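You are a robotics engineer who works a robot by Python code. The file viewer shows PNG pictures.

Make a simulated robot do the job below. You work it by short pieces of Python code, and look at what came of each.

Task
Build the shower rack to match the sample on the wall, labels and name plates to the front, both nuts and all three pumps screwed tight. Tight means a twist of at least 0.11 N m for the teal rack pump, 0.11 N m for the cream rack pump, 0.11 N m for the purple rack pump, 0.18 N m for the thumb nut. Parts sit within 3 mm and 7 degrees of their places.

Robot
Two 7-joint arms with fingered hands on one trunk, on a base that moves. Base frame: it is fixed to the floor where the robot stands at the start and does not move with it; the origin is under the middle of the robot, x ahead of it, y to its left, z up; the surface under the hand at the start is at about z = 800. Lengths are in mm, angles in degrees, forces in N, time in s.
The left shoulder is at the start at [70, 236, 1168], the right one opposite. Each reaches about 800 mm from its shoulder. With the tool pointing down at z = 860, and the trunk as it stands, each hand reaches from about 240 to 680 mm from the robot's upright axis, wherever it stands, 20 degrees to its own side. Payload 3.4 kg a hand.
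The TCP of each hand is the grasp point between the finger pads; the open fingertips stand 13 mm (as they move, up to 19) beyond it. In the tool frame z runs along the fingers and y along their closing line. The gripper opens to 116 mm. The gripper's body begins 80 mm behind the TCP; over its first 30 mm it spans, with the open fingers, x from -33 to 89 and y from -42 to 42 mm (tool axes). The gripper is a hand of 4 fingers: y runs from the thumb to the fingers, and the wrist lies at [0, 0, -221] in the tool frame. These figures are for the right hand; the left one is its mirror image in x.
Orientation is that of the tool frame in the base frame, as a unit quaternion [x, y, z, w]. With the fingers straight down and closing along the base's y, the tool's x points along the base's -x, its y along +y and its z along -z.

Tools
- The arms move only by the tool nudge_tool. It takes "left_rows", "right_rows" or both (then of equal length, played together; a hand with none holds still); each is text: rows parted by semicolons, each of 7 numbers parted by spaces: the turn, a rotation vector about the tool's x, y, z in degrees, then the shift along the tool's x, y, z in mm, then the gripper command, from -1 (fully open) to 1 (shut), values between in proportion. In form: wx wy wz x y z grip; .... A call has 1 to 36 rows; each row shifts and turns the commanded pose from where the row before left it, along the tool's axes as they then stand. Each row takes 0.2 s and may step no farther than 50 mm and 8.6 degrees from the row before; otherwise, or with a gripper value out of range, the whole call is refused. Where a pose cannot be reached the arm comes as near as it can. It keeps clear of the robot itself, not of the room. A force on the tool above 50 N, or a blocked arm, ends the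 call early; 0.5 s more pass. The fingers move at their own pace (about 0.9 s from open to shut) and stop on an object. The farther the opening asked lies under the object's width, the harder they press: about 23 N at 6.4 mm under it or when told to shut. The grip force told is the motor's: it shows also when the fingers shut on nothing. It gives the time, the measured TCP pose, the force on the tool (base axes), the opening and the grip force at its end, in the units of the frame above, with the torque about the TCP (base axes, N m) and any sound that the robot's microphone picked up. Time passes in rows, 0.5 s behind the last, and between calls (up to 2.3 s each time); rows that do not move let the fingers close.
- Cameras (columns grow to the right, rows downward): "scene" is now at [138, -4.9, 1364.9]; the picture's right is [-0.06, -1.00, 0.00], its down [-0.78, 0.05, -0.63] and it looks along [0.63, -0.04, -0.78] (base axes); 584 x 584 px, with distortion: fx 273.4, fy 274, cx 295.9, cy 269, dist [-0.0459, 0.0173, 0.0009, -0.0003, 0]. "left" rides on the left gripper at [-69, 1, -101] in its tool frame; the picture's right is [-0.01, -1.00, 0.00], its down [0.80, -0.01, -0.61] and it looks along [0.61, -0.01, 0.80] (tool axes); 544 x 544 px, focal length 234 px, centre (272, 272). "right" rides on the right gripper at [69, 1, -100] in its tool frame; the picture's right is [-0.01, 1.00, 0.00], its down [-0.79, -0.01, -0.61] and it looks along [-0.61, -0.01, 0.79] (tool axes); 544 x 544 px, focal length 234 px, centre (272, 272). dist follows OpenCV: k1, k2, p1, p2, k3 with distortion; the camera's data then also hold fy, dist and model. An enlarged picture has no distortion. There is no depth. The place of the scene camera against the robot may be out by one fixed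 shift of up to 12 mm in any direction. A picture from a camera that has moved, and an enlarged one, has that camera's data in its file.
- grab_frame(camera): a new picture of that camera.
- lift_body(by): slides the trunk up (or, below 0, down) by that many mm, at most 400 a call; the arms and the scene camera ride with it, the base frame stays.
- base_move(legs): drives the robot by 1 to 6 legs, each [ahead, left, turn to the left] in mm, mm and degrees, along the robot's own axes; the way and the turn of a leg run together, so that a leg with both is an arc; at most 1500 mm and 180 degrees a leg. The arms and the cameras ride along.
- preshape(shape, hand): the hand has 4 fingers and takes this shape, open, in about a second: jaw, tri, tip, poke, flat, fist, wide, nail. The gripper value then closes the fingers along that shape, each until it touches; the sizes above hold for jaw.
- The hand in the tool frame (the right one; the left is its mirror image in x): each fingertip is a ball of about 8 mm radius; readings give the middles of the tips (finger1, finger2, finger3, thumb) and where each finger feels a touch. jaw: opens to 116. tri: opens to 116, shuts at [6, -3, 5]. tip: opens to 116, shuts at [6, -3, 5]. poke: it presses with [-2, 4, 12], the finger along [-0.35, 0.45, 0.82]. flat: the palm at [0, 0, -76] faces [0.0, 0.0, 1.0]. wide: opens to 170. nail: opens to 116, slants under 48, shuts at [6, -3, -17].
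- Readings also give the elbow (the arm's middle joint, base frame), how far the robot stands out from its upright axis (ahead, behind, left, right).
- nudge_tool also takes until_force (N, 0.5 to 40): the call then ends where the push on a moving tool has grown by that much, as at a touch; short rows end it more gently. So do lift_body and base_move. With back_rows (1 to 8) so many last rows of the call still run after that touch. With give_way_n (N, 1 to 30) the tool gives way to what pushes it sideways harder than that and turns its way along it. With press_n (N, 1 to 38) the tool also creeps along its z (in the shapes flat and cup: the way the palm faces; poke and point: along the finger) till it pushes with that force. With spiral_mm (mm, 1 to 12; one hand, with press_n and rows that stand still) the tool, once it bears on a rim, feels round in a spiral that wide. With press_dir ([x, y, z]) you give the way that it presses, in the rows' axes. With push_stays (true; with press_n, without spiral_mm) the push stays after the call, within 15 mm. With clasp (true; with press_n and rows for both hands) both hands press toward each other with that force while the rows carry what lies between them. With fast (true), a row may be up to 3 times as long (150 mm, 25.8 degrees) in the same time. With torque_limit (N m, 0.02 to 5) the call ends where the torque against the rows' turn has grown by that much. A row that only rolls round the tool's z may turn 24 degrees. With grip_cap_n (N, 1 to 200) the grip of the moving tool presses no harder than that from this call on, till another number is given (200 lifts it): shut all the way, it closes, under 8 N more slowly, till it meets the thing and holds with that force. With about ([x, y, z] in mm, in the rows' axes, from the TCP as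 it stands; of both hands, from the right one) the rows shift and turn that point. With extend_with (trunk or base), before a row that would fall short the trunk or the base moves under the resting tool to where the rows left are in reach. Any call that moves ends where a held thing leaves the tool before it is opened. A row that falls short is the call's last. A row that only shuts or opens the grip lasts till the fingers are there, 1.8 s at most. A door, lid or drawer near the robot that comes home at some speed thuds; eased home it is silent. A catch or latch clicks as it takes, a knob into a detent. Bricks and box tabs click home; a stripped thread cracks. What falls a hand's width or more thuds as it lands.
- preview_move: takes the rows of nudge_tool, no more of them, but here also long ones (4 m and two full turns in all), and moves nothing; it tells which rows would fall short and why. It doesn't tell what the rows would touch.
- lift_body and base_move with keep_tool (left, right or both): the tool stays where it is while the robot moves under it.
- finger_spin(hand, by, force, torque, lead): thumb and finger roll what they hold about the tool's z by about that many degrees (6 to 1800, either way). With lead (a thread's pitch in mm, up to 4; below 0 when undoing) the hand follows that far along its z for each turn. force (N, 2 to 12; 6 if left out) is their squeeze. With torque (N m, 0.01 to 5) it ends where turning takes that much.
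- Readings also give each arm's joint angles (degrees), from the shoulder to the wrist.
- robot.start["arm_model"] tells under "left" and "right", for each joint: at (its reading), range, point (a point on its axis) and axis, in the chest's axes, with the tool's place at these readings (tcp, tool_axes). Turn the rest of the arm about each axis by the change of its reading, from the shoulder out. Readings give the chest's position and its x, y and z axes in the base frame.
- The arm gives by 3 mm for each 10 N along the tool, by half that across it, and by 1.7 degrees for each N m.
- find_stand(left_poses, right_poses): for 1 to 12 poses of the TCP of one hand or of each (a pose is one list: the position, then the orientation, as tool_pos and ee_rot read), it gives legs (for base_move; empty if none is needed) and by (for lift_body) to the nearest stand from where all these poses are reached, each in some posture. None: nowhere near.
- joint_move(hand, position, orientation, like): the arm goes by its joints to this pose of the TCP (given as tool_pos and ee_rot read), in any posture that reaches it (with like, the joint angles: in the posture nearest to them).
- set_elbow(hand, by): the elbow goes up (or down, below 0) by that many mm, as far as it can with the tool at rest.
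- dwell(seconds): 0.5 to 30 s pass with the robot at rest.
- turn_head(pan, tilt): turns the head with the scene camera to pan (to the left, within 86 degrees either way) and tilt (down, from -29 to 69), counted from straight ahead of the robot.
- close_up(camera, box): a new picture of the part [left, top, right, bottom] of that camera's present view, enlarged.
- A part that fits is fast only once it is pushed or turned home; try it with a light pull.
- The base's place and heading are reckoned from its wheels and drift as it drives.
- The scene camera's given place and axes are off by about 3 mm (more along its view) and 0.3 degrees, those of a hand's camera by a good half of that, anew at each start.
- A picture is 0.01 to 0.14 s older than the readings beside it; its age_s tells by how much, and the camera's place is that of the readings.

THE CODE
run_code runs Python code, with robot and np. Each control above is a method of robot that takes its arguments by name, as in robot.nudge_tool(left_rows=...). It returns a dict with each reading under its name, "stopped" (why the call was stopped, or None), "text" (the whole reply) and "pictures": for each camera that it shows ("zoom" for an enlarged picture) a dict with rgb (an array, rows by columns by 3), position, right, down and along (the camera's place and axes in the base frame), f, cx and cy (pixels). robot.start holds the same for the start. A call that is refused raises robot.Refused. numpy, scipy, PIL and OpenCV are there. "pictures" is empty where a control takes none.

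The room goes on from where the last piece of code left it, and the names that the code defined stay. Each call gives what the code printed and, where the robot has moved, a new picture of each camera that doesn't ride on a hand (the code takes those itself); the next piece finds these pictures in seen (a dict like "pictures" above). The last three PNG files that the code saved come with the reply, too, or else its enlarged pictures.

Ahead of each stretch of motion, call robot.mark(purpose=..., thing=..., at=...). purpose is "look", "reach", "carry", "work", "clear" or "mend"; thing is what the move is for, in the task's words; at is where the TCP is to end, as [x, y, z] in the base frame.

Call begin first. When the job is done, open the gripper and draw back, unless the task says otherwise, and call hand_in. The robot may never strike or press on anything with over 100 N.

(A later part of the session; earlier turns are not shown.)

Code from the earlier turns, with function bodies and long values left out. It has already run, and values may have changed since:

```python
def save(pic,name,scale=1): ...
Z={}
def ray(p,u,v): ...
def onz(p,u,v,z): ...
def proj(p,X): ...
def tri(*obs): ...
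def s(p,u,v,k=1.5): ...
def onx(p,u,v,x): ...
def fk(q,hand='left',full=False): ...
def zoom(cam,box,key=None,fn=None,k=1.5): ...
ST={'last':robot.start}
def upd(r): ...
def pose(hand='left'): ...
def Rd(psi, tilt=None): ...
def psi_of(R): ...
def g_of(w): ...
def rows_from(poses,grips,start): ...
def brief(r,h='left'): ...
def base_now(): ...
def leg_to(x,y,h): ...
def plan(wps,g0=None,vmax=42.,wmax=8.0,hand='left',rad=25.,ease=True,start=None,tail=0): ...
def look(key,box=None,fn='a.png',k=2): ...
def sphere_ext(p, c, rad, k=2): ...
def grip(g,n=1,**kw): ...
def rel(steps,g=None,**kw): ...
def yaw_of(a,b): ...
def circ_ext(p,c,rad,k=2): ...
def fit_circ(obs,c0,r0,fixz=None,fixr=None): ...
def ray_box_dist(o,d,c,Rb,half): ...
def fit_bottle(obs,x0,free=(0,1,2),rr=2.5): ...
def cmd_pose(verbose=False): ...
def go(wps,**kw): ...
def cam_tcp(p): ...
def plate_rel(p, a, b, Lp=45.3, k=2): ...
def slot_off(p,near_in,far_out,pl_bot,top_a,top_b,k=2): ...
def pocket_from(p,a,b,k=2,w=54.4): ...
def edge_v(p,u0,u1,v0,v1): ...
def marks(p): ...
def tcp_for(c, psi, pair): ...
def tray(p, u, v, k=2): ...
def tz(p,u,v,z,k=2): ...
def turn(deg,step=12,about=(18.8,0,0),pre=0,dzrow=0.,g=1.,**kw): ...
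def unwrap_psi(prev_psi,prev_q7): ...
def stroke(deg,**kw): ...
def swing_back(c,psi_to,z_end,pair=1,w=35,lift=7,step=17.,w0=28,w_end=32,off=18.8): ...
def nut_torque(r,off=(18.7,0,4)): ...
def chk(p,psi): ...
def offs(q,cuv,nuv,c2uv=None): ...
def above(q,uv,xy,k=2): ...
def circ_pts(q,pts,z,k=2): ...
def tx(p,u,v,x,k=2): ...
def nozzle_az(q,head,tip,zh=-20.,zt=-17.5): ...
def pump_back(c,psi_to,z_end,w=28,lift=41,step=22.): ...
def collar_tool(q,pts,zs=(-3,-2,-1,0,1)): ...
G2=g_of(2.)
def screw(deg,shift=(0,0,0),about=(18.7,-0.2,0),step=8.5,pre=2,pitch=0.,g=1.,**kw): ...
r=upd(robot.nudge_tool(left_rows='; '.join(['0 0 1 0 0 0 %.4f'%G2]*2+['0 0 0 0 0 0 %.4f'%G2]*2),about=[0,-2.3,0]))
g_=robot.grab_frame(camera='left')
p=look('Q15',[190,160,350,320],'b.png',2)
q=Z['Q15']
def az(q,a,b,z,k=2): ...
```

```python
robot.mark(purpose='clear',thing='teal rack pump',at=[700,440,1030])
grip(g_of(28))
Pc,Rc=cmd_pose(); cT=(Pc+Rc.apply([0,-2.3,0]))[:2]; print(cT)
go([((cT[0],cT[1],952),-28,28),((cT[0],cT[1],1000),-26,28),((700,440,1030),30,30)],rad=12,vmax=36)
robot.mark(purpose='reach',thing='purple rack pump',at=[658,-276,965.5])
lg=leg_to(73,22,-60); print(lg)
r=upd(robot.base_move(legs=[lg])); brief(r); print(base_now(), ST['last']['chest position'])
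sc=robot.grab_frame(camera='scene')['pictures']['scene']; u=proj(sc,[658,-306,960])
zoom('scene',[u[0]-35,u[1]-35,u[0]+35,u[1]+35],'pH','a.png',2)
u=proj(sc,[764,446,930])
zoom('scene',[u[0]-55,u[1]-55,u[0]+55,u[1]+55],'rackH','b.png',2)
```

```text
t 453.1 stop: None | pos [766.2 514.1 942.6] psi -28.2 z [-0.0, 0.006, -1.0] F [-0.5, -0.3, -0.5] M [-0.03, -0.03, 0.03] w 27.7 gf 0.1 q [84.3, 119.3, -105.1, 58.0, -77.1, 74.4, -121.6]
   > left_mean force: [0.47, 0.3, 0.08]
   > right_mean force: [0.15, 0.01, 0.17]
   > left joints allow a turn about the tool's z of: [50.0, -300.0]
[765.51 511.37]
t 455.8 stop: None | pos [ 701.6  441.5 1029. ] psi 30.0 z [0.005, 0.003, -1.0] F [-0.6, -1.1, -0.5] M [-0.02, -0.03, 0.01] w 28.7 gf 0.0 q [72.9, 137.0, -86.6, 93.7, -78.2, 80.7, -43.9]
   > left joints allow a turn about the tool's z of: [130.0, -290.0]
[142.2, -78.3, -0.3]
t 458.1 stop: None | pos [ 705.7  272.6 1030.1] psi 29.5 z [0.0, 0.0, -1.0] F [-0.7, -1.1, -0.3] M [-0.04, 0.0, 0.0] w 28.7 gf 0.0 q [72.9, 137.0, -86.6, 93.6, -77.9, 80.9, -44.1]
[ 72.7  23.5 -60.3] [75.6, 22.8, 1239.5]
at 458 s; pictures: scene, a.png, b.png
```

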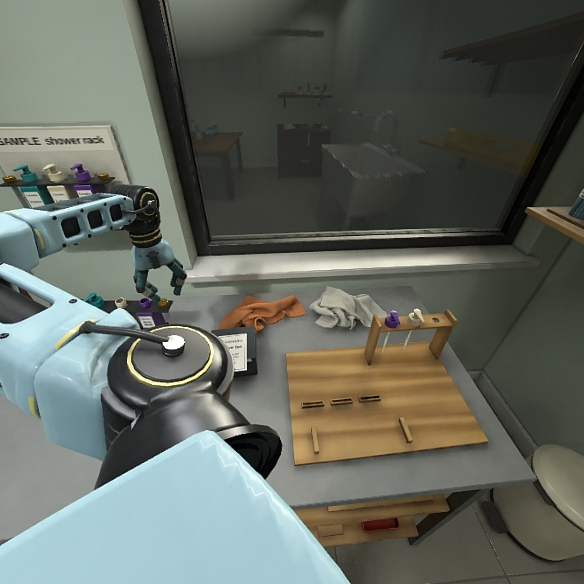

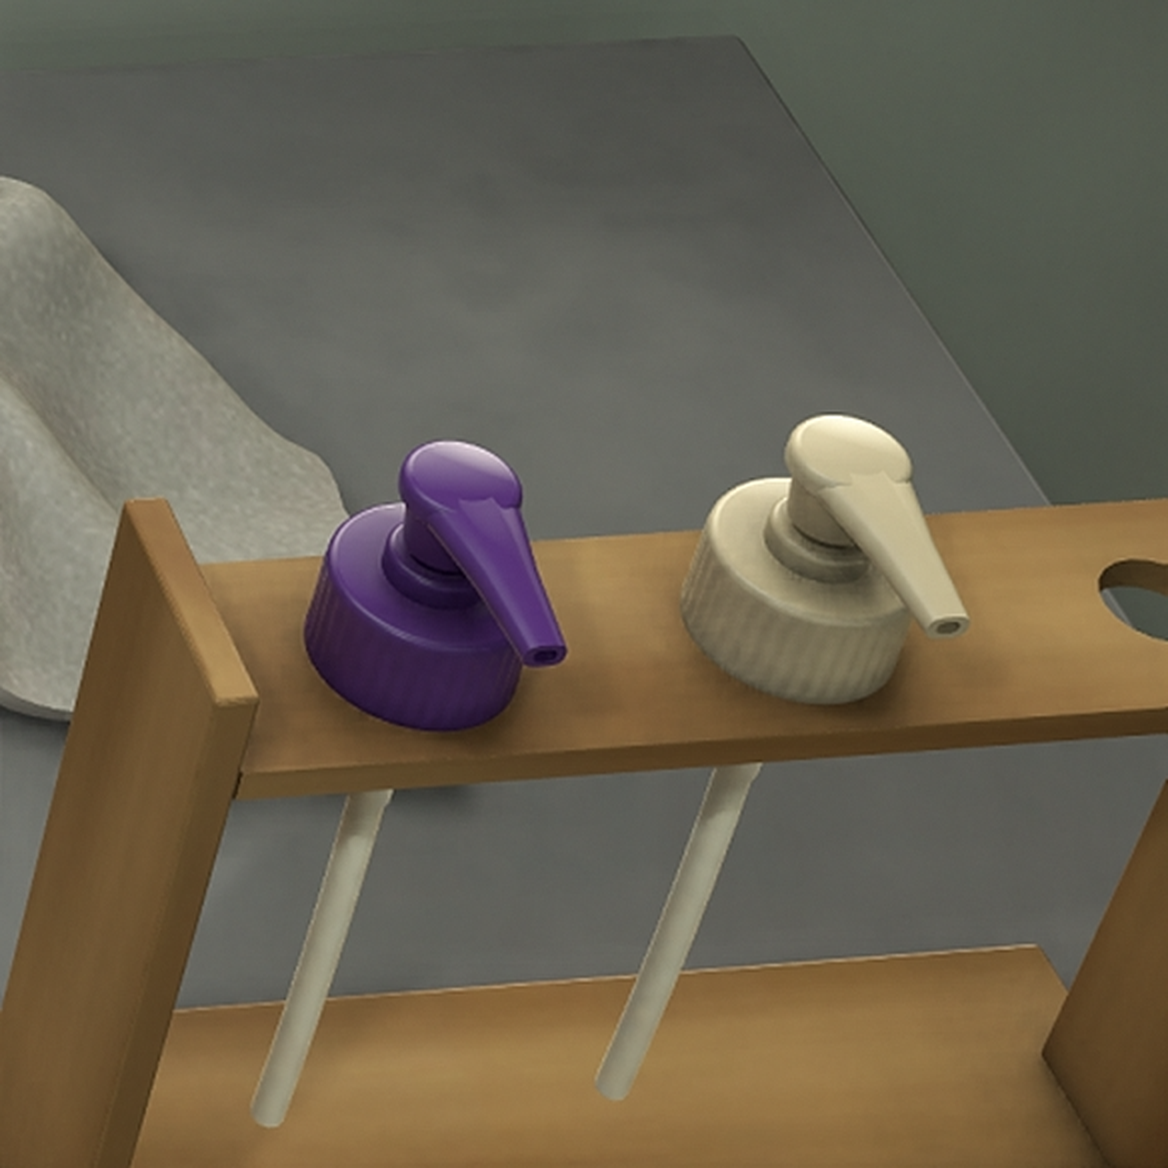

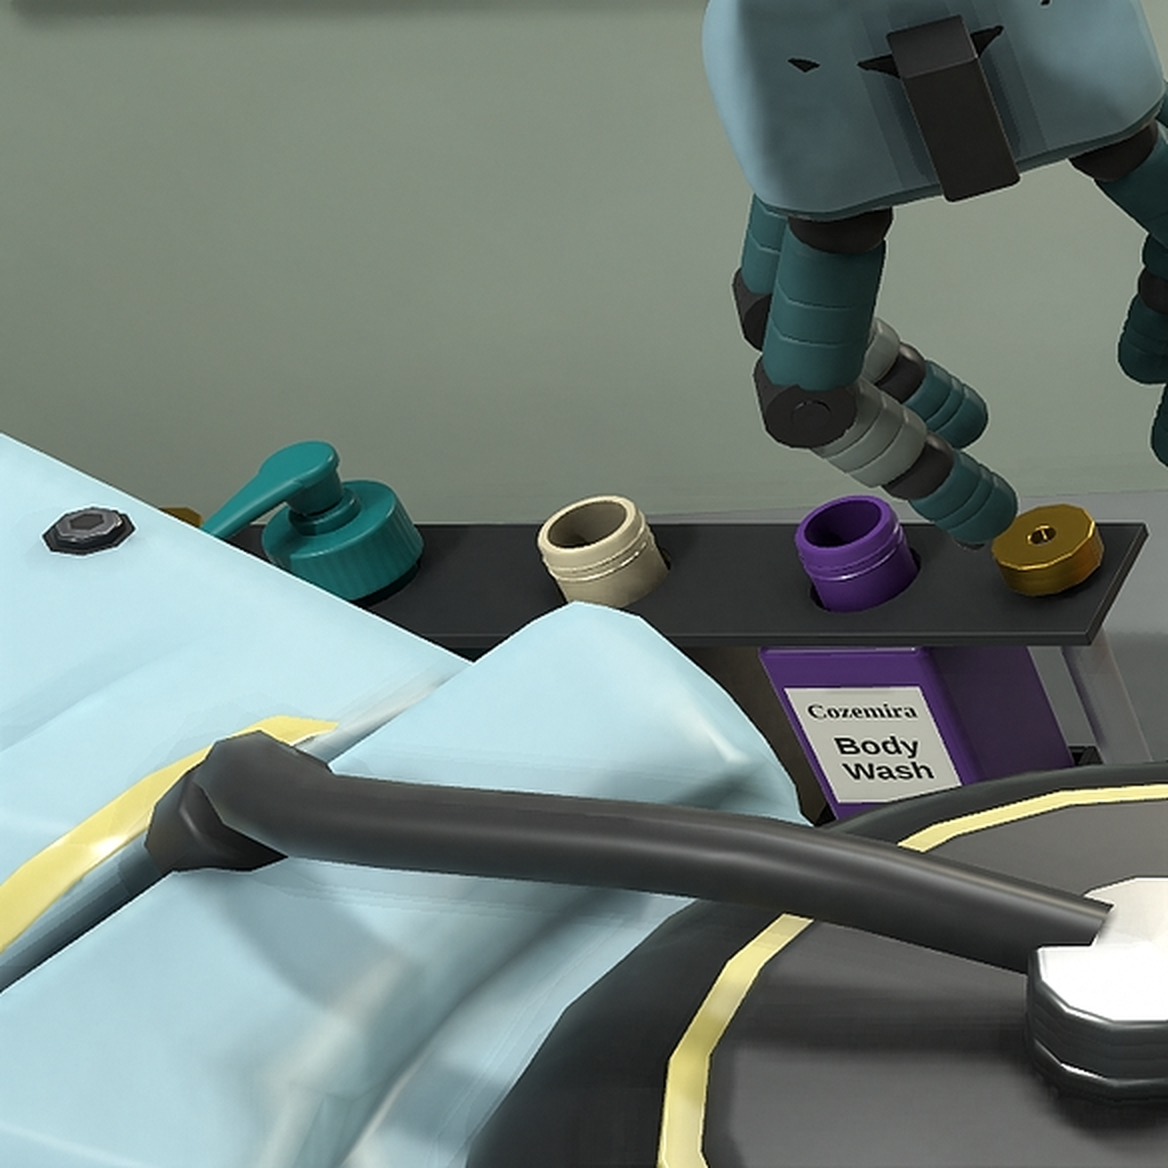

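```python
cp=circ_pts(Z['pH'],[(304,632),(313,666),(350,701),(400,724),(445,730),(485,722),(512,698)],949.8); print(cp); cp=cp[0]+[-2.5,3]
cc=circ_pts(Z['pH'],[(681,598),(690,632),(730,672),(780,695),(830,703),(872,694),(897,668)],949.8); print(cc); cc=cc[0]+[-2.5,3]
print('necks by scene',onz(*s(Z['rackH'],846,525,2),943.5),onz(*s(Z['rackH'],591,525,2),943.5))
for z in (965.5,1105): chk([cc[0],cc[1],z],93.3)
for z in (943,1095): chk([768,377,z],262)
robot.mark(purpose='reach',thing='purple rack pump',at=[cp[0],cp[1],965.5])
go([((680,-20,1035),70,None),((cp[0],cp[1]+25,1035),93.3,30),((cp[0],cp[1],1012),93.3,30)],rad=30,tail=1)
p=look('R2',[190,160,350,320],'b.png',2); print(cam_tcp(p),cmd_pose()[0])
```

```text
(array([ 655.03, -280.65]), np.float64(15.845308872969301), array([-0.09,  0.21, -0.12, -0.08,  0.02,  0.11, -0.06]))
(array([ 658.05, -340.58]), np.float64(15.928989650487965), array([-0.03,  0.08, -0.01, -0.11,  0.05,  0.07, -0.05]))
necks by scene [770.57 376.64 943.5 ] [773.37 445.91 943.5 ]
[np.float64(655.5545334648223), np.float64(-337.5825207984153), 965.5] 93.3 every row is in reach
left fingertips at the last pose, as now bent (base frame): [[632.0, -320.0, 960.0], [634.0, -358.0, 960.0], [680.0, -355.0, 960.0], [678.0, -317.0, 960.0]]
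[np.float64(655.5545334648223), np.float64(-337.5825207984153), 1105] 93.3 every row is in reach
left fingertips at the last pose, as now bent (base frame): [[632.0, -320.0, 1100.0], [634.0, -358.0, 1100.0], [680.0, -355.0, 1100.0], [678.0, -317.0, 1100.0]]
[768, 377, 943] 262 every row is in reach
left fingertips at the last pose, as now bent (base frame): [[788.0, 355.0, 938.0], [794.0, 393.0, 938.0], [748.0, 399.0, 938.0], [743.0, 361.0, 938.0]]
[768, 377, 1095] 262 every row is in reach
left fingertips at the last pose, as now bent (base frame): [[788.0, 355.0, 1090.0], [794.0, 393.0, 1090.0], [748.0, 399.0, 1090.0], [743.0, 361.0, 1090.0]]
t 462.4 stop: None | pos [ 654.4 -276.3 1012. ] psi 93.2 z [-0.004, -0.002, -1.0] F [-0.2, -0.2, 0.2] M [0.01, 0.02, 0.02] w 28.7 gf 0.0 q [72.6, 52.1, -63.8, 76.0, -103.3, 98.9, 84.0]
   > left joints allow a turn about the tool's z of: [250.0, -90.0]
[ 655.87 -276.19 1012.79] [ 652.96 -277.77 1011.8 ]
at 462 s; pictures: scene, b.png
```

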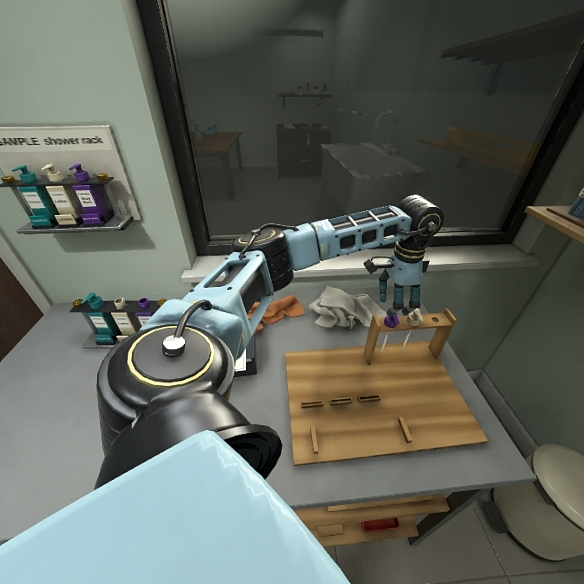

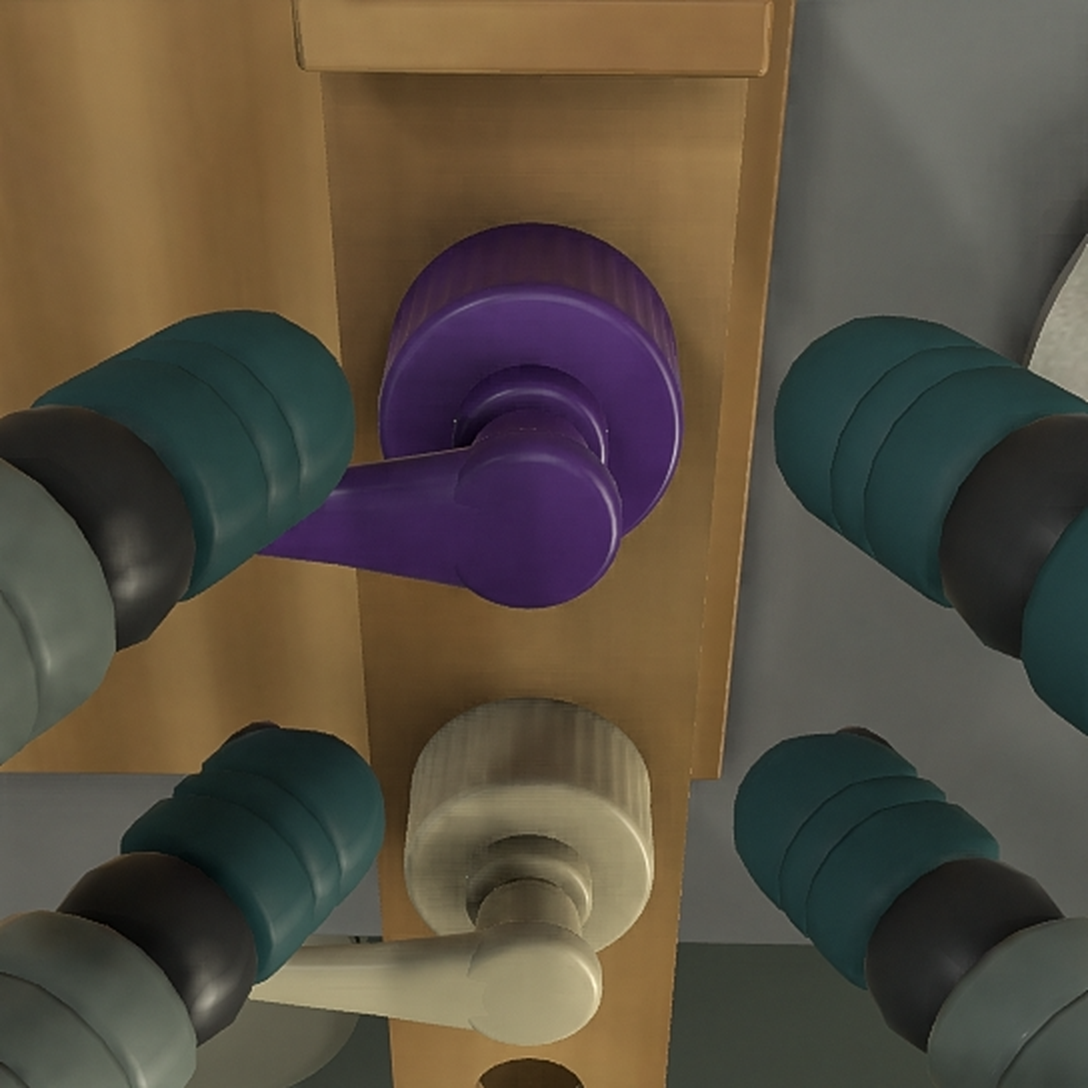

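```python
q=Z['R2']; T=cam_tcp(q); R=pose()[1]
c,r_,res=circ_pts(q,[(390,340),(410,288),(460,241),(531,222),(600,240),(648,282),(672,330)],950.); print(c,r_,res,R.inv().apply(np.r_[c,950]-T))
c2_,r_,res=circ_pts(q,[(379,425),(384,455),(410,335),(460,297),(531,281),(605,300),(660,350),(684,425),(670,480),(630,530)],965.5); print(c2_,r_,res,R.inv().apply(np.r_[c2_,965.5]-T))
cc_,r_,res=circ_pts(q,[(412,772),(435,730),(480,705),(530,697),(580,706),(625,735),(647,772)],950.); print('cream',cc_,r_,res)
act=(T+pose()[0])/2
tg=(c+c2_)/2+(act-T)[:2]; print(tg)
go([((tg[0],tg[1],998),93.3,30),((tg[0],tg[1],965.5),93.3,26)],vmax=16,rad=8,tail=1)
p=look('R3',[190,160,350,320],'b.png',2); print(cam_tcp(p),cmd_pose()[0])
```

```text
[ 652.85 -278.15] 15.499494913342454 [ 0.04 -0.07 -0.03  0.1  -0.   -0.1   0.05] [ 1.7   2.86 62.8 ]
[ 653.02 -278.28] 15.344074815730655 [ 0.   -0.03  0.03 -0.01  0.04 -0.01 -0.08  0.07 -0.04  0.03] [ 1.87  2.76 47.3 ]
cream [ 655.96 -337.82] 15.789852098933574 [-0.08  0.16 -0.06 -0.03  0.01 -0.01  0.03]
[ 652.2  -278.27]
t 463.6 stop: None | pos [ 653.6 -277.2  965.7] psi 93.2 z [-0.006, -0.0, -1.0] F [0.1, 0.4, -0.2] M [0.01, 0.0, -0.03] w 25.9 gf 0.1 q [68.1, 51.4, -65.2, 75.0, -104.7, 93.3, 83.8]
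   > left joints allow a turn about the tool's z of: [250.0, -90.0]
[ 652.43 -278.45  966.29] [ 652.33 -277.91  965.89]
at 464 s; pictures: scene, b.png
```

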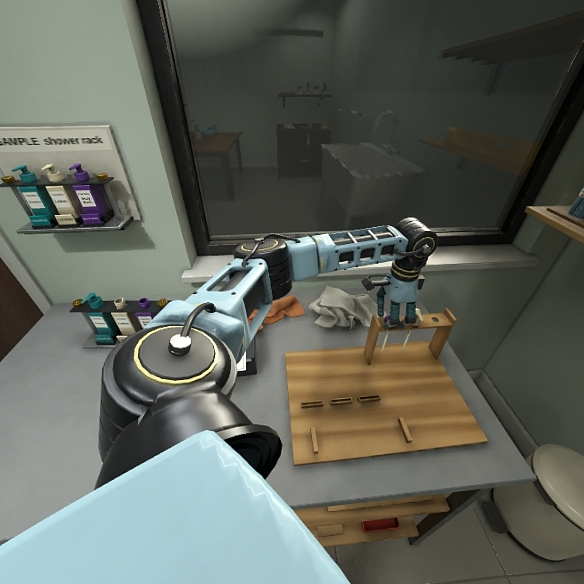

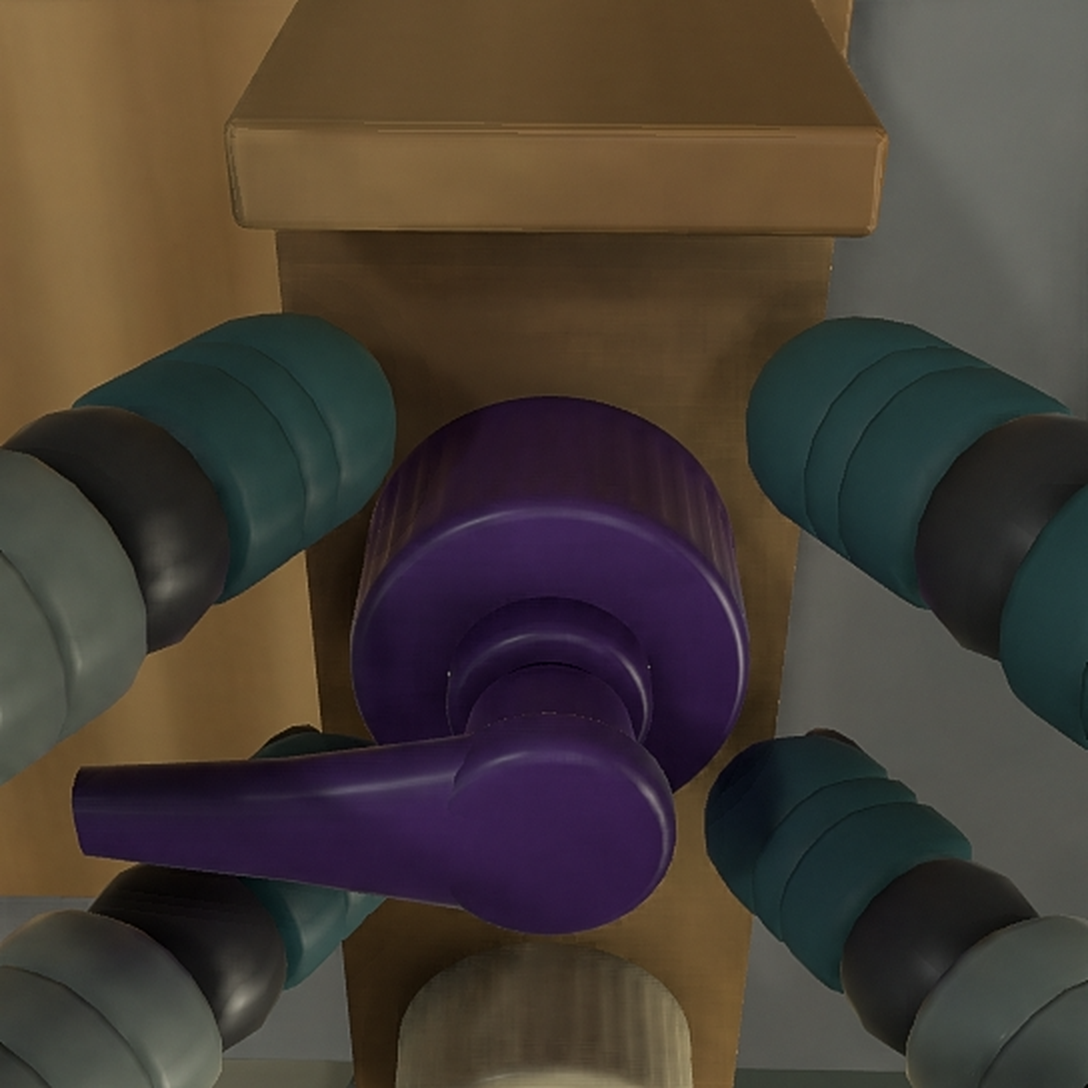

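```python
r=upd(robot.nudge_tool(left_rows='0 0 0 0 0.3 0 %.3f; 0 0 0 0 0 0 1; 0 0 0 0 0 0 1; 0 0 0 0 0 0 1'%g_of(18),grip_cap_n=9)); ST['g']=1.; brief(r); print(r['left_fingertips'])
p=look('R4',[190,160,350,320],'b.png',2); print(cam_tcp(p),cmd_pose()[0])
```

```text
t 465.5 stop: None | pos [ 651.4 -277.5  967.2] psi 93.2 z [-0.004, -0.002, -1.0] F [-0.4, -0.2, 0.0] M [-0.01, 0.0, 0.03] w 6.3 gf 8.7 q [68.1, 51.6, -65.2, 75.4, -104.7, 93.3, 84.0]
   > left_mean force: [0.01, 0.06, -0.12]
   > left_touch: [[-13.0, 7.4, 2.8], [14.2, 6.6, 3.6], [14.6, -7.9, 2.8], [-14.0, -6.8, 2.5]]
   > right_mean force: [0.51, -0.17, 0.1]
   > left joints allow a turn about the tool's z of: [250.0, -90.0]
[[-18.8, 7.8, 4.5], [19.6, 8.8, 3.7], [18.6, -9.7, 5.2], [-19.0, -7.7, 2.9]]
[ 652.27 -277.19  967.09] [ 651.93 -278.07  965.92]
at 466 s; pictures: scene, b.png
```

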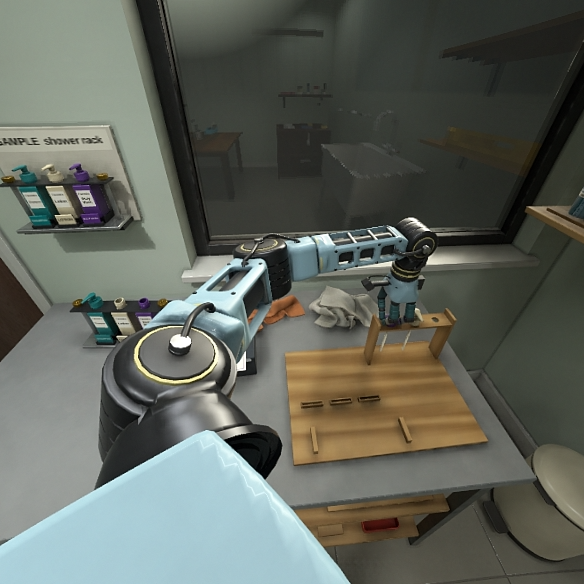

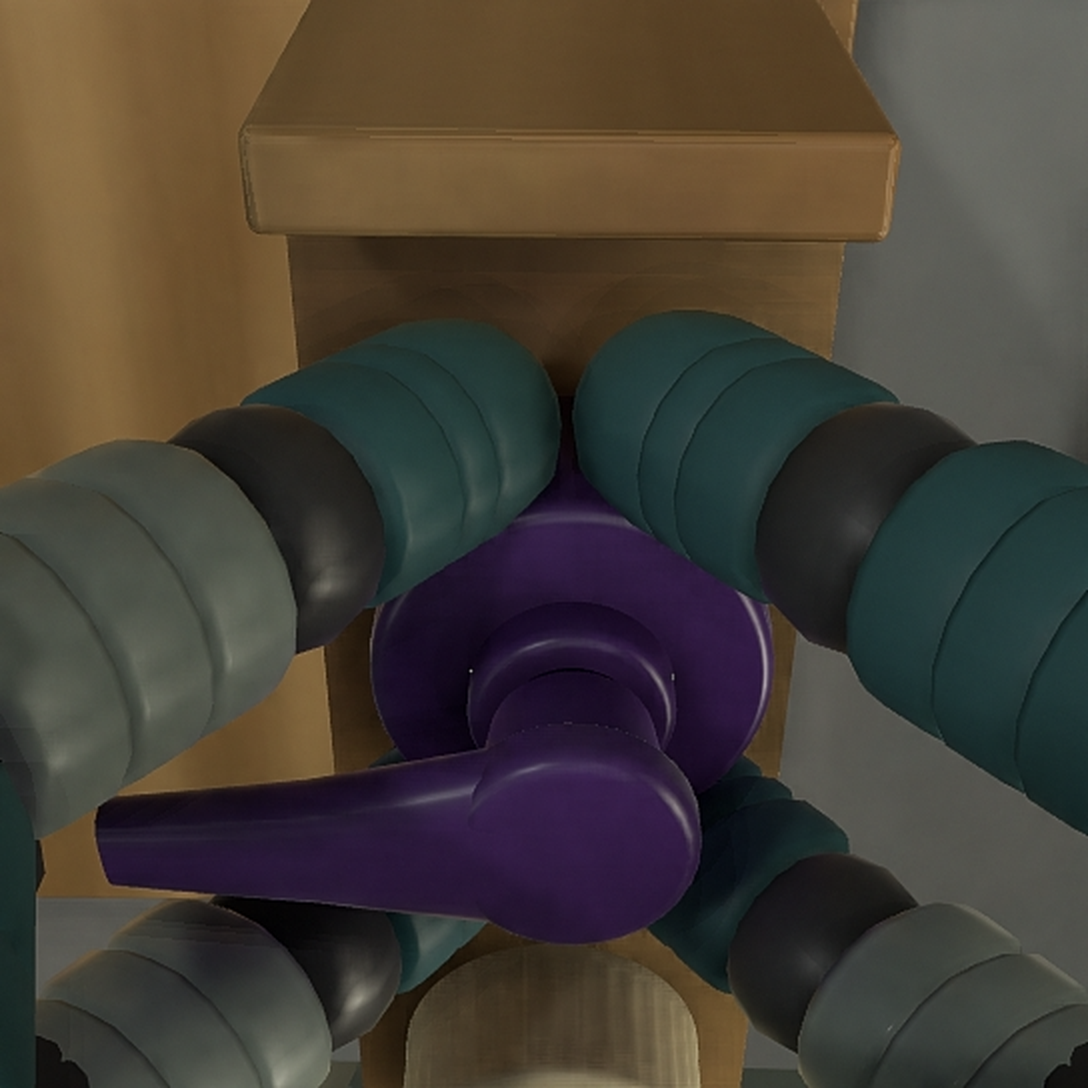

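```python
robot.mark(purpose='carry',thing='purple rack pump',at=[761,374,950])
r=go([((652.0,-278.0,1106),93.3,None)],vmax=22); print(r['left_fingertips'])
assert r['left_grip_width']>1 and not r['stopped']
ps=257
r=go([((672,-60,1114),150,None),((758,350,1108),250,None),((764.0,373.7,1095),ps,None)],rad=40,tail=1); print(r['left_fingertips'])
p=look('R7z',[215,120,335,240],'b.png',2); T=cam_tcp(p); print(T,cmd_pose()[0])
p=look('R7b',[190,160,350,320],'a.png',2)
sc=robot.grab_frame(camera='scene')['pictures']['scene']; u=proj(sc,[768,376,975])
zoom('scene',[u[0]-30,u[1]-30,u[0]+30,u[1]+30],'R7s','c.png',2)
```

```text
t 467.6 stop: None | pos [ 653.  -277.3 1105.9] psi 93.2 z [-0.004, -0.002, -1.0] F [-0.7, 0.0, 0.7] M [-0.01, 0.01, 0.0] w 5.3 gf 9.3 q [85.1, 50.4, -64.9, 73.3, -99.4, 109.1, 84.2]
   > left_touch: [[-13.6, 6.1, 3.7], [13.5, 5.2, 3.1], [13.8, -7.5, 3.5], [-15.2, -5.4, 1.8]]
   > left joints allow a turn about the tool's z of: [250.0, -90.0]
[[-19.6, 8.4, 3.1], [19.0, 8.1, 3.2], [18.6, -9.7, 5.2], [-19.8, -6.5, 3.1]]
t 472.7 stop: None | pos [ 762.   376.3 1093.8] psi -103.0 z [-0.002, -0.001, -1.0] F [-0.1, -0.9, -1.1] M [-0.01, 0.03, -0.01] w 5.2 gf 9.1 q [74.5, 122.7, -75.3, 52.3, -84.3, 96.3, 158.2]
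   > left_touch: [[-14.3, 4.4, 2.5], [14.4, 5.2, 3.0], [13.9, -7.7, 2.7], [-14.3, -5.9, 1.8]]
   > left joints allow a turn about the tool's z of: [330.0, -10.0]
[[-18.6, 7.2, 3.1], [19.0, 8.1, 3.2], [19.6, -9.7, 3.8], [-19.8, -6.5, 3.1]]
[ 763.05  377.02 1091.99] [ 763.18  374.13 1094.1 ]
at 473 s; pictures: scene, b.png, a.png, c.png
```

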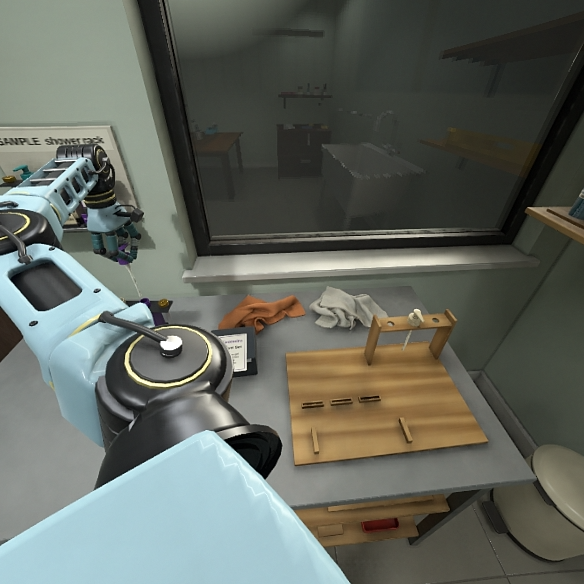

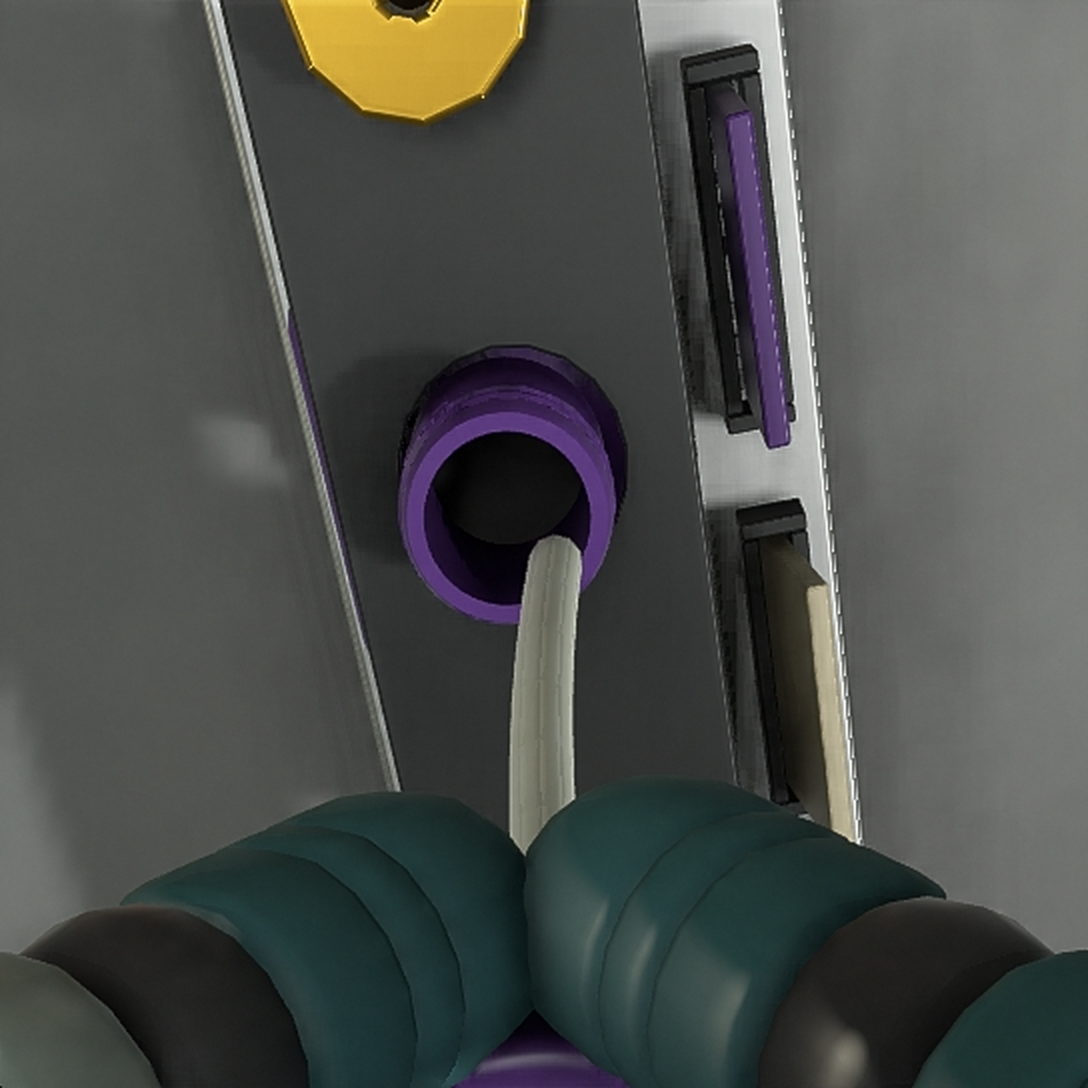

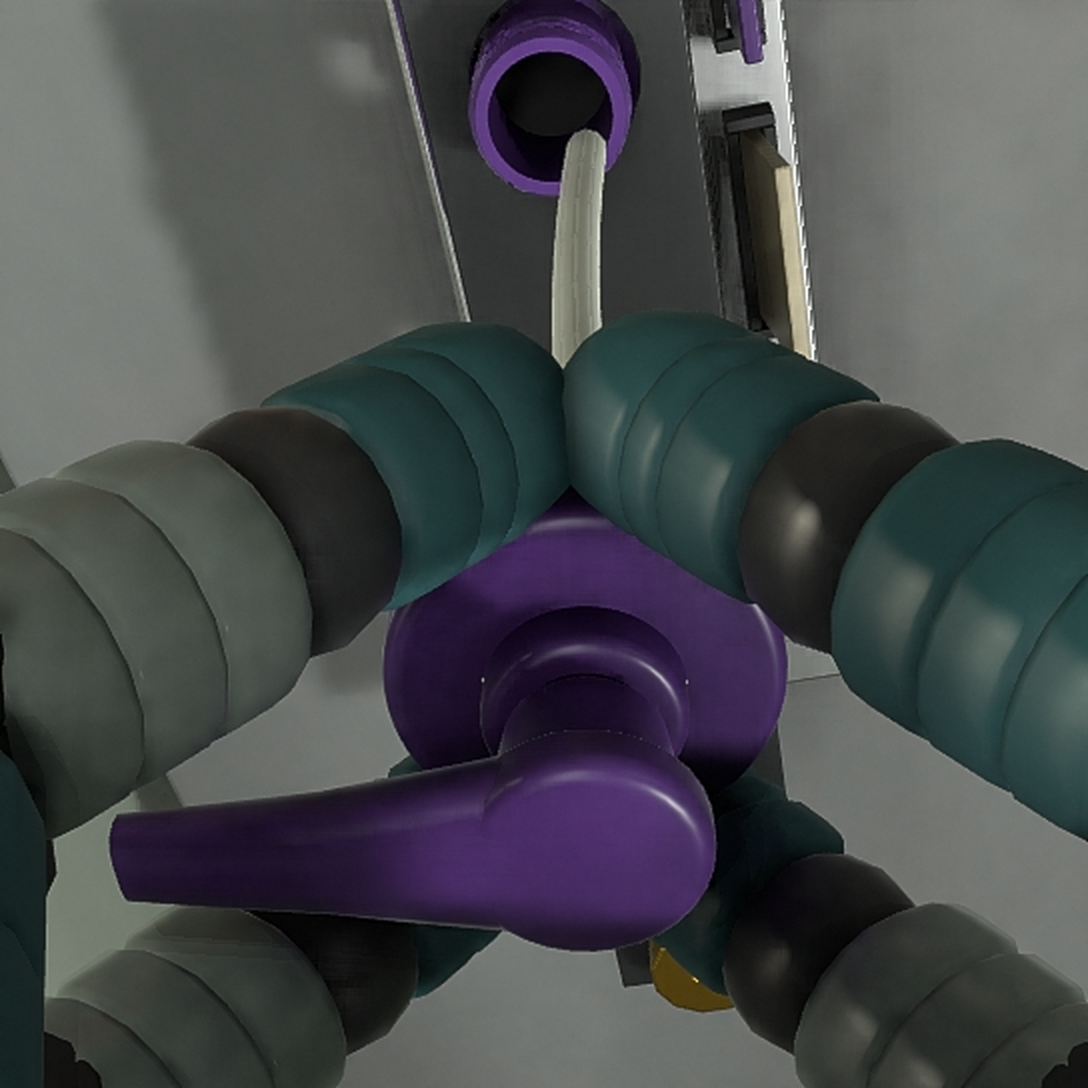

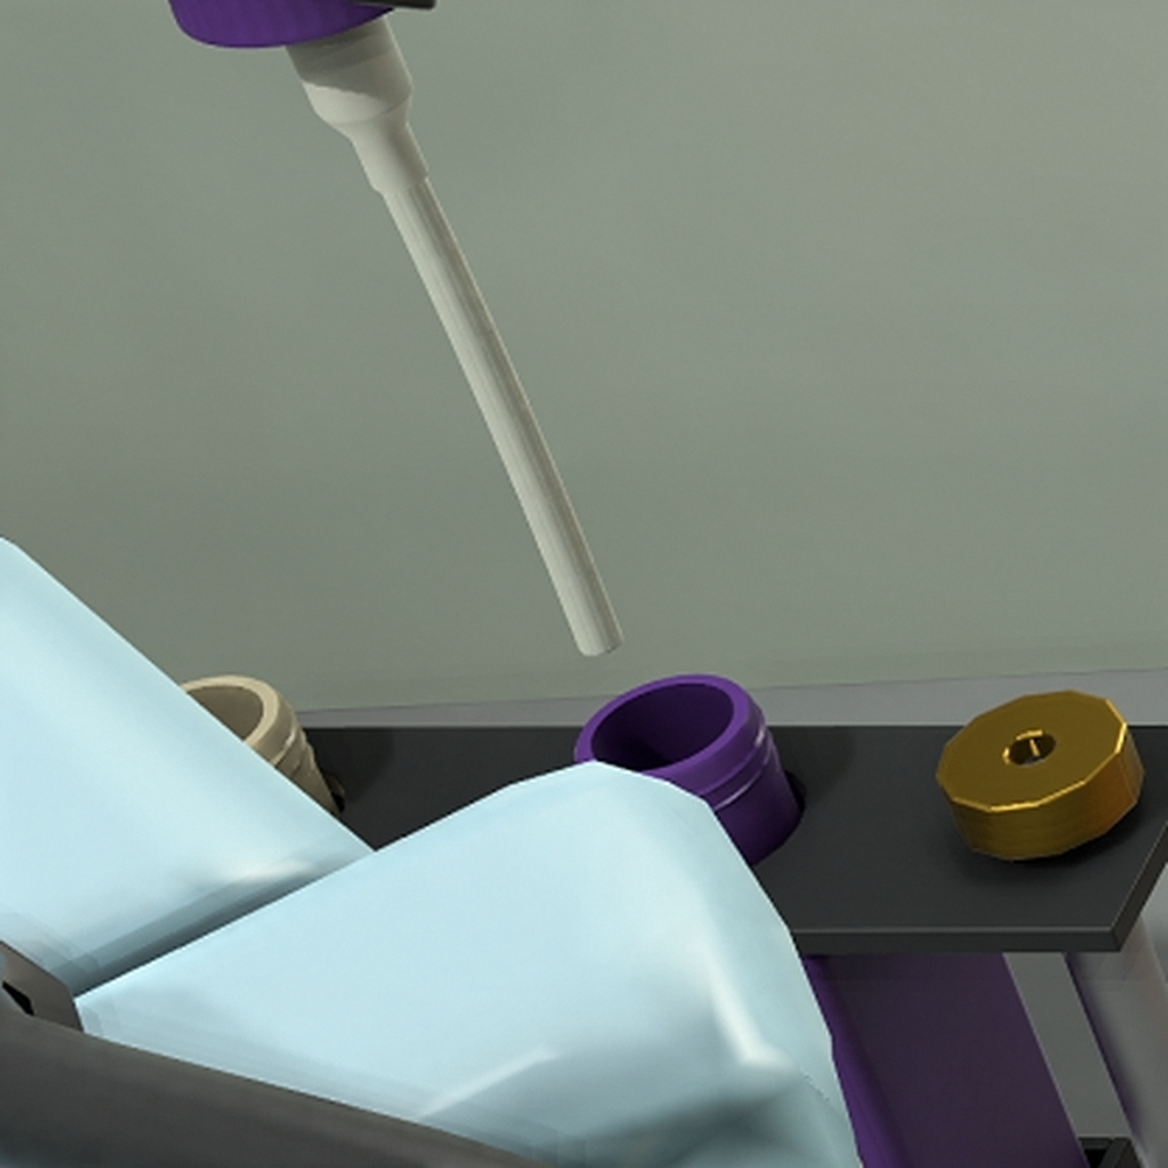

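```python
q=Z['R7z']; T=cam_tcp(q); R=pose()[1]
neck=fit_circ([(q,(423,592,431,606),2)],[762,376,943.5],9.4,fixz=943.5); print('neck',neck)
nt=tri(s(q,507,520,2),s(Z['R7s'],662,726,2)); print('neck tri',nt)
E=tri(s(q,556,560,2),s(Z['R7s'],601,643,2)); print('tube end',E)
E2=onz(*s(q,556,560,2),E[0][2]-(nt[0][2]-943.5)); print(E2,R.inv().apply(E2-T))
collar_tool(Z['R7b'],[(384,665),(391,718),(415,762),(396,612),(788,668),(778,722),(745,775),(770,610)],zs=(-1,0,1,2))
print(nozzle_az(Z['R7b'],(598,840),(118,858),zh=-19,zt=-16.5))
print(pose()[0],cmd_pose()[0])
```

```text
neck (array([764.28, 376.05, 943.5 ]), 9.52, array([ 0.03, -0.03, -0.03,  0.03]))
neck tri (array([764.18, 373.8 , 949.64]), [0.59, 0.59])
tube end (array([758.8 , 373.18, 970.63]), [0.51, 0.51])
[758.87 375.42 964.49] [ -2.29  -3.56 127.51]
-1 15.3 0.19 [-0.09 -1.71 -1.  ]
0 15.46 0.19 [ 0.6  -1.73  0.  ]
1 15.61 0.19 [ 1.29 -1.76  1.  ]
2 15.77 0.19 [ 1.98 -1.78  2.  ]
[  0.4   -2.26 -19.  ] [  4.51  31.35 -16.5 ]
-6.022264905731511
[ 762.   376.3 1093.8] [ 763.18  374.13 1094.1 ]
at 473 s; pictures: scene
```

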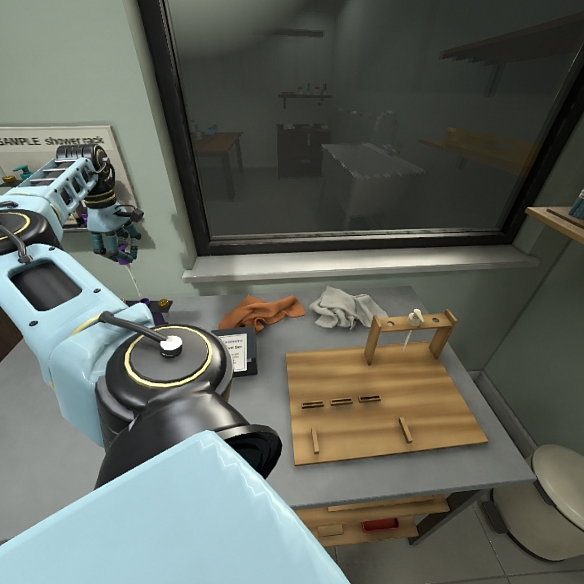

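```python
ps=263
r=go([((766.6,376.2,1080),259,None),((766.2,375.9,1055),ps,None),((765.5,375.7,995),ps,None)],rad=6,vmax=18)
p=look('R8',[190,160,350,320],'b.png',2); T=cam_tcp(p); print(T,cmd_pose()[0])
zoom('scene',[u[0]-30,u[1]-25,u[0]+30,u[1]+35],'R8s','c.png',2)
```

```text
t 475.3 stop: None | pos [764.9 378.1 995.3] psi -97.3 z [0.001, -0.002, -1.0] F [0.0, -0.2, -0.6] M [0.01, -0.02, 0.02] w 5.2 gf 9.4 q [87.8, 121.8, -96.3, 53.7, -84.1, 83.9, 164.5]
   > left_touch: [[-14.1, 4.9, 2.5], [14.6, 5.0, 2.8], [14.0, -7.8, 1.8], [-15.1, -6.2, 2.3]]
   > left joints allow a turn about the tool's z of: [330.0, -10.0]
[764.79 379.11 994.71] [765.55 375.71 994.79]
at 475 s; pictures: scene, b.png, c.png
```

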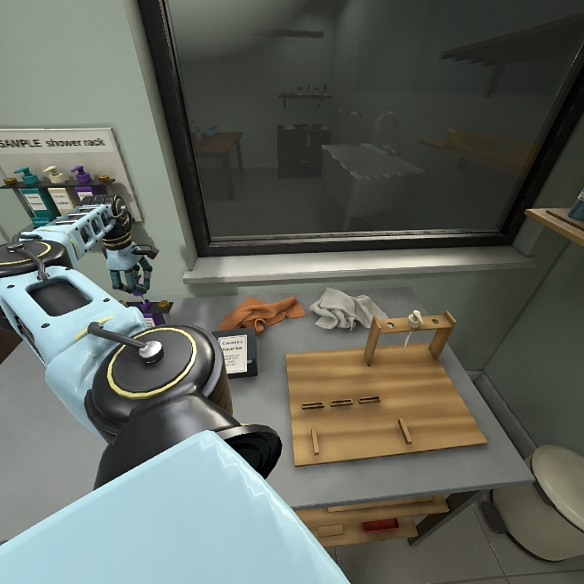

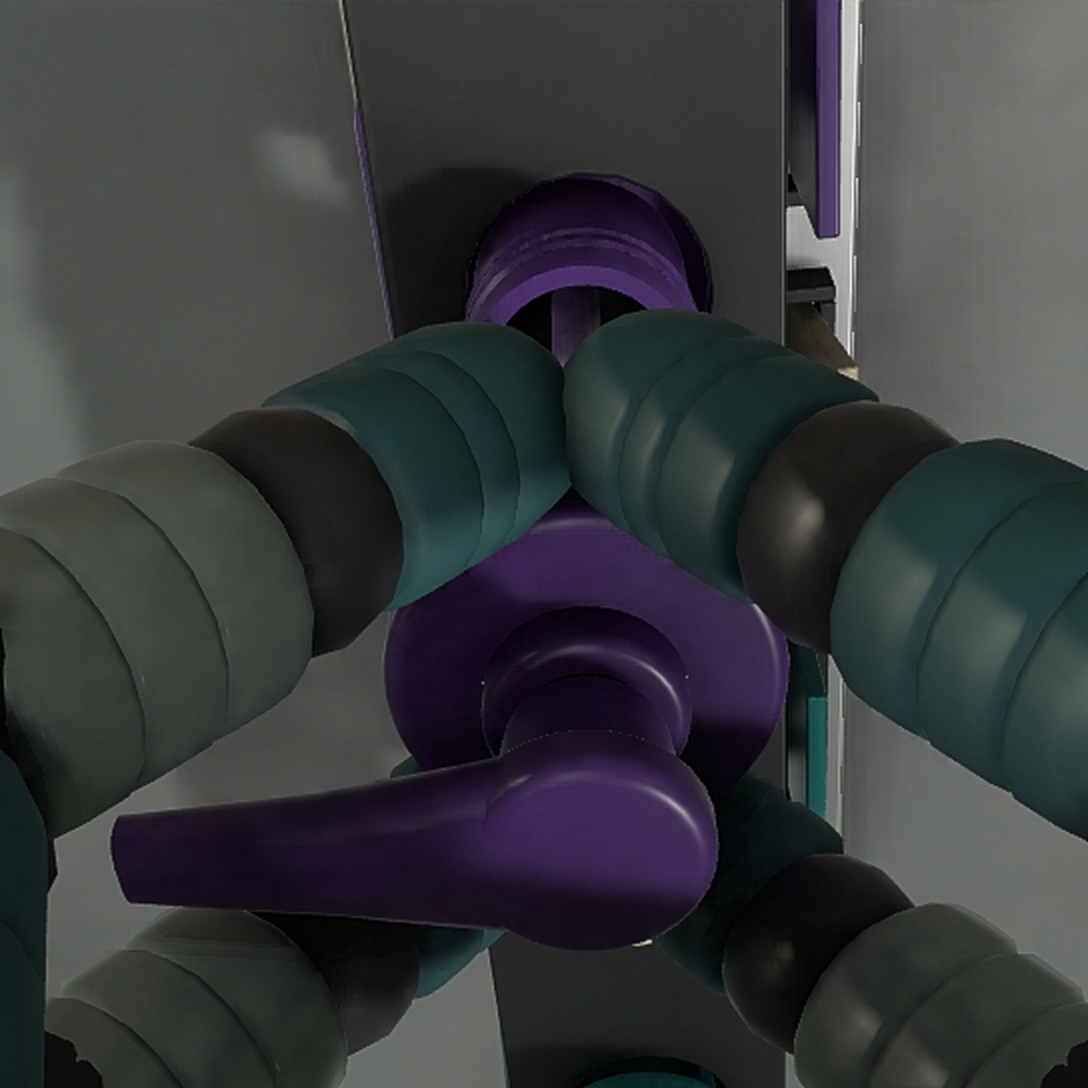

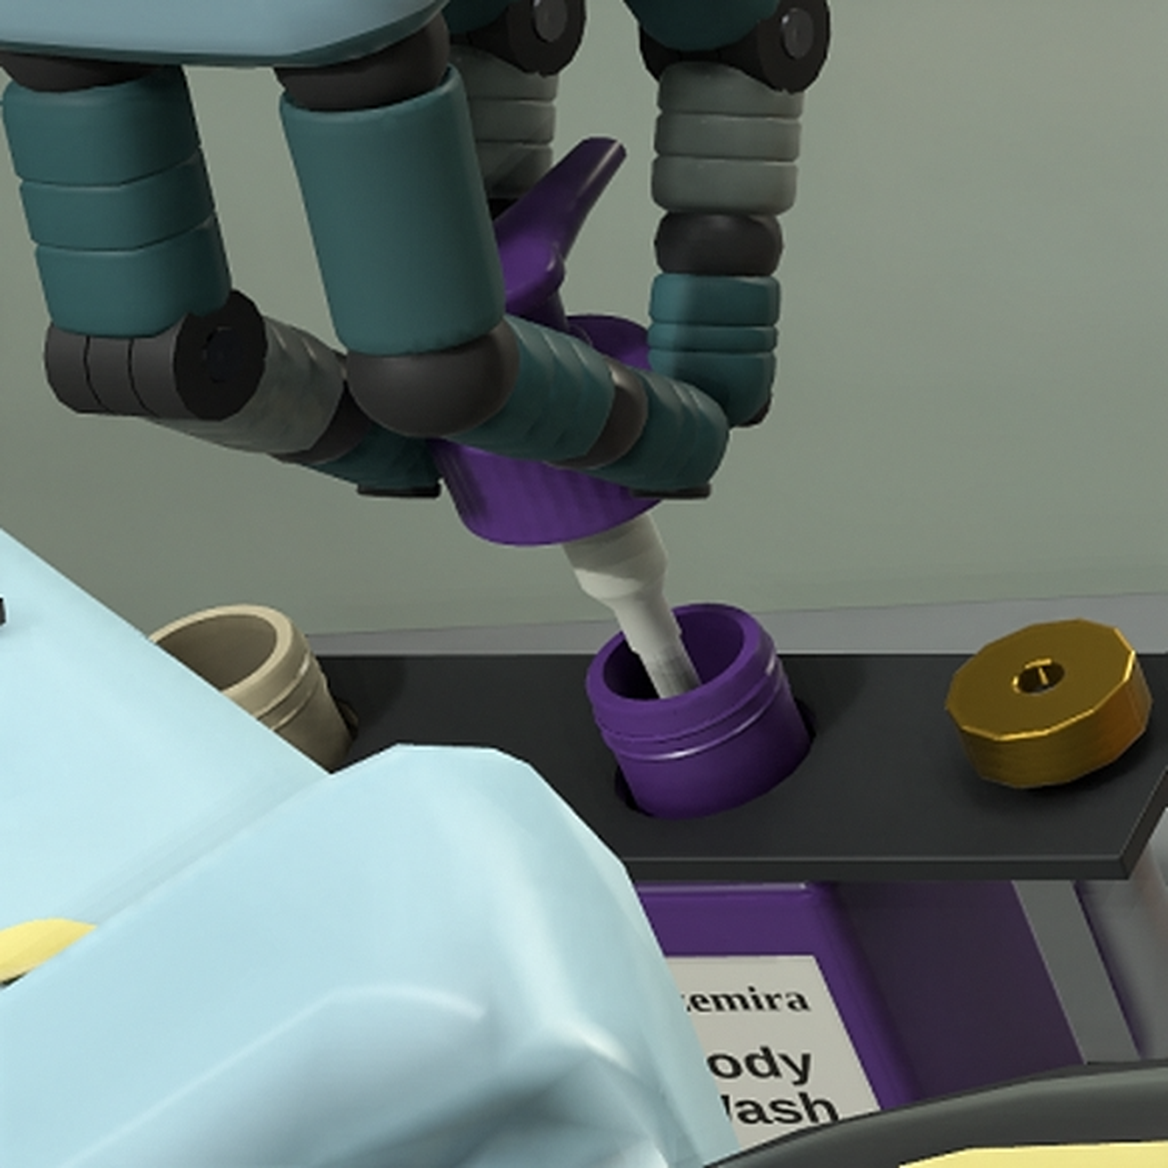

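```python
for key,uv_ in (('R8',(583,286)),('Q8',(578,280))):
    q=Z[key]; T=cam_tcp(q); R=q['tcp'][1]
    zt=(T[2]+q['tcp'][0][2])/2-943.5
    X=tz(q,*uv_,zt)+[9.45,0,0]; print(key,X,R.apply(X))
```

```text
R8 [-1.73 -1.89 51.5 ] [ -2.03  -1.55 -51.5 ]
Q8 [-0.88 -0.76 56.43] [ -1.21  -0.47 -56.43]
at 475 s; pictures: none, as the robot has not moved
```

```python
r=rel([(-0.3,0.2,-5)]+[(0,0,-5)]*5+[(0,0,-2.5)]*7,until_force=3); print(r['left_fingertips'])
p=look('R9',[190,160,350,320],'b.png',2); T=cam_tcp(p); print(T,cmd_pose()[0])
zoom('scene',[u[0]-30,u[1]-25,u[0]+30,u[1]+35],'R9s','c.png',2)
```

```text
t 477.9 stop: stopped in row 11 (left hand): the force on the tool changed by as much as was asked; the commanded pose now lies on the row's line, as far along as the tool got | pos [767.  376.5 959.1] psi -97.3 z [0.001, -0.002, -1.0] F [0.2, 0.3, 1.8] M [-0.03, 0.0, 0.02] w 5.9 gf 8.8 q [91.3, 120.1, -104.4, 51.6, -82.0, 79.1, 163.8]
   > left_touch: [[-14.1, 5.4, 1.8], [13.9, 5.3, 2.8], [14.1, -7.9, 2.9], [-15.7, -5.8, 1.9]]
   > left joints allow a turn about the tool's z of: [330.0, -10.0]
   > stopped in row 11 (left hand): the force on the tool changed by as much as was asked; the commanded pose now lies on the row's line, as far along as the tool got
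[[-18.6, 7.2, 3.1], [18.8, 7.1, 2.7], [18.6, -9.2, 3.3], [-20.5, -5.5, 3.2]]
[765.79 375.71 959.91] [765.07 376.4  959.14]
at 478 s; pictures: scene, b.png, c.png
```

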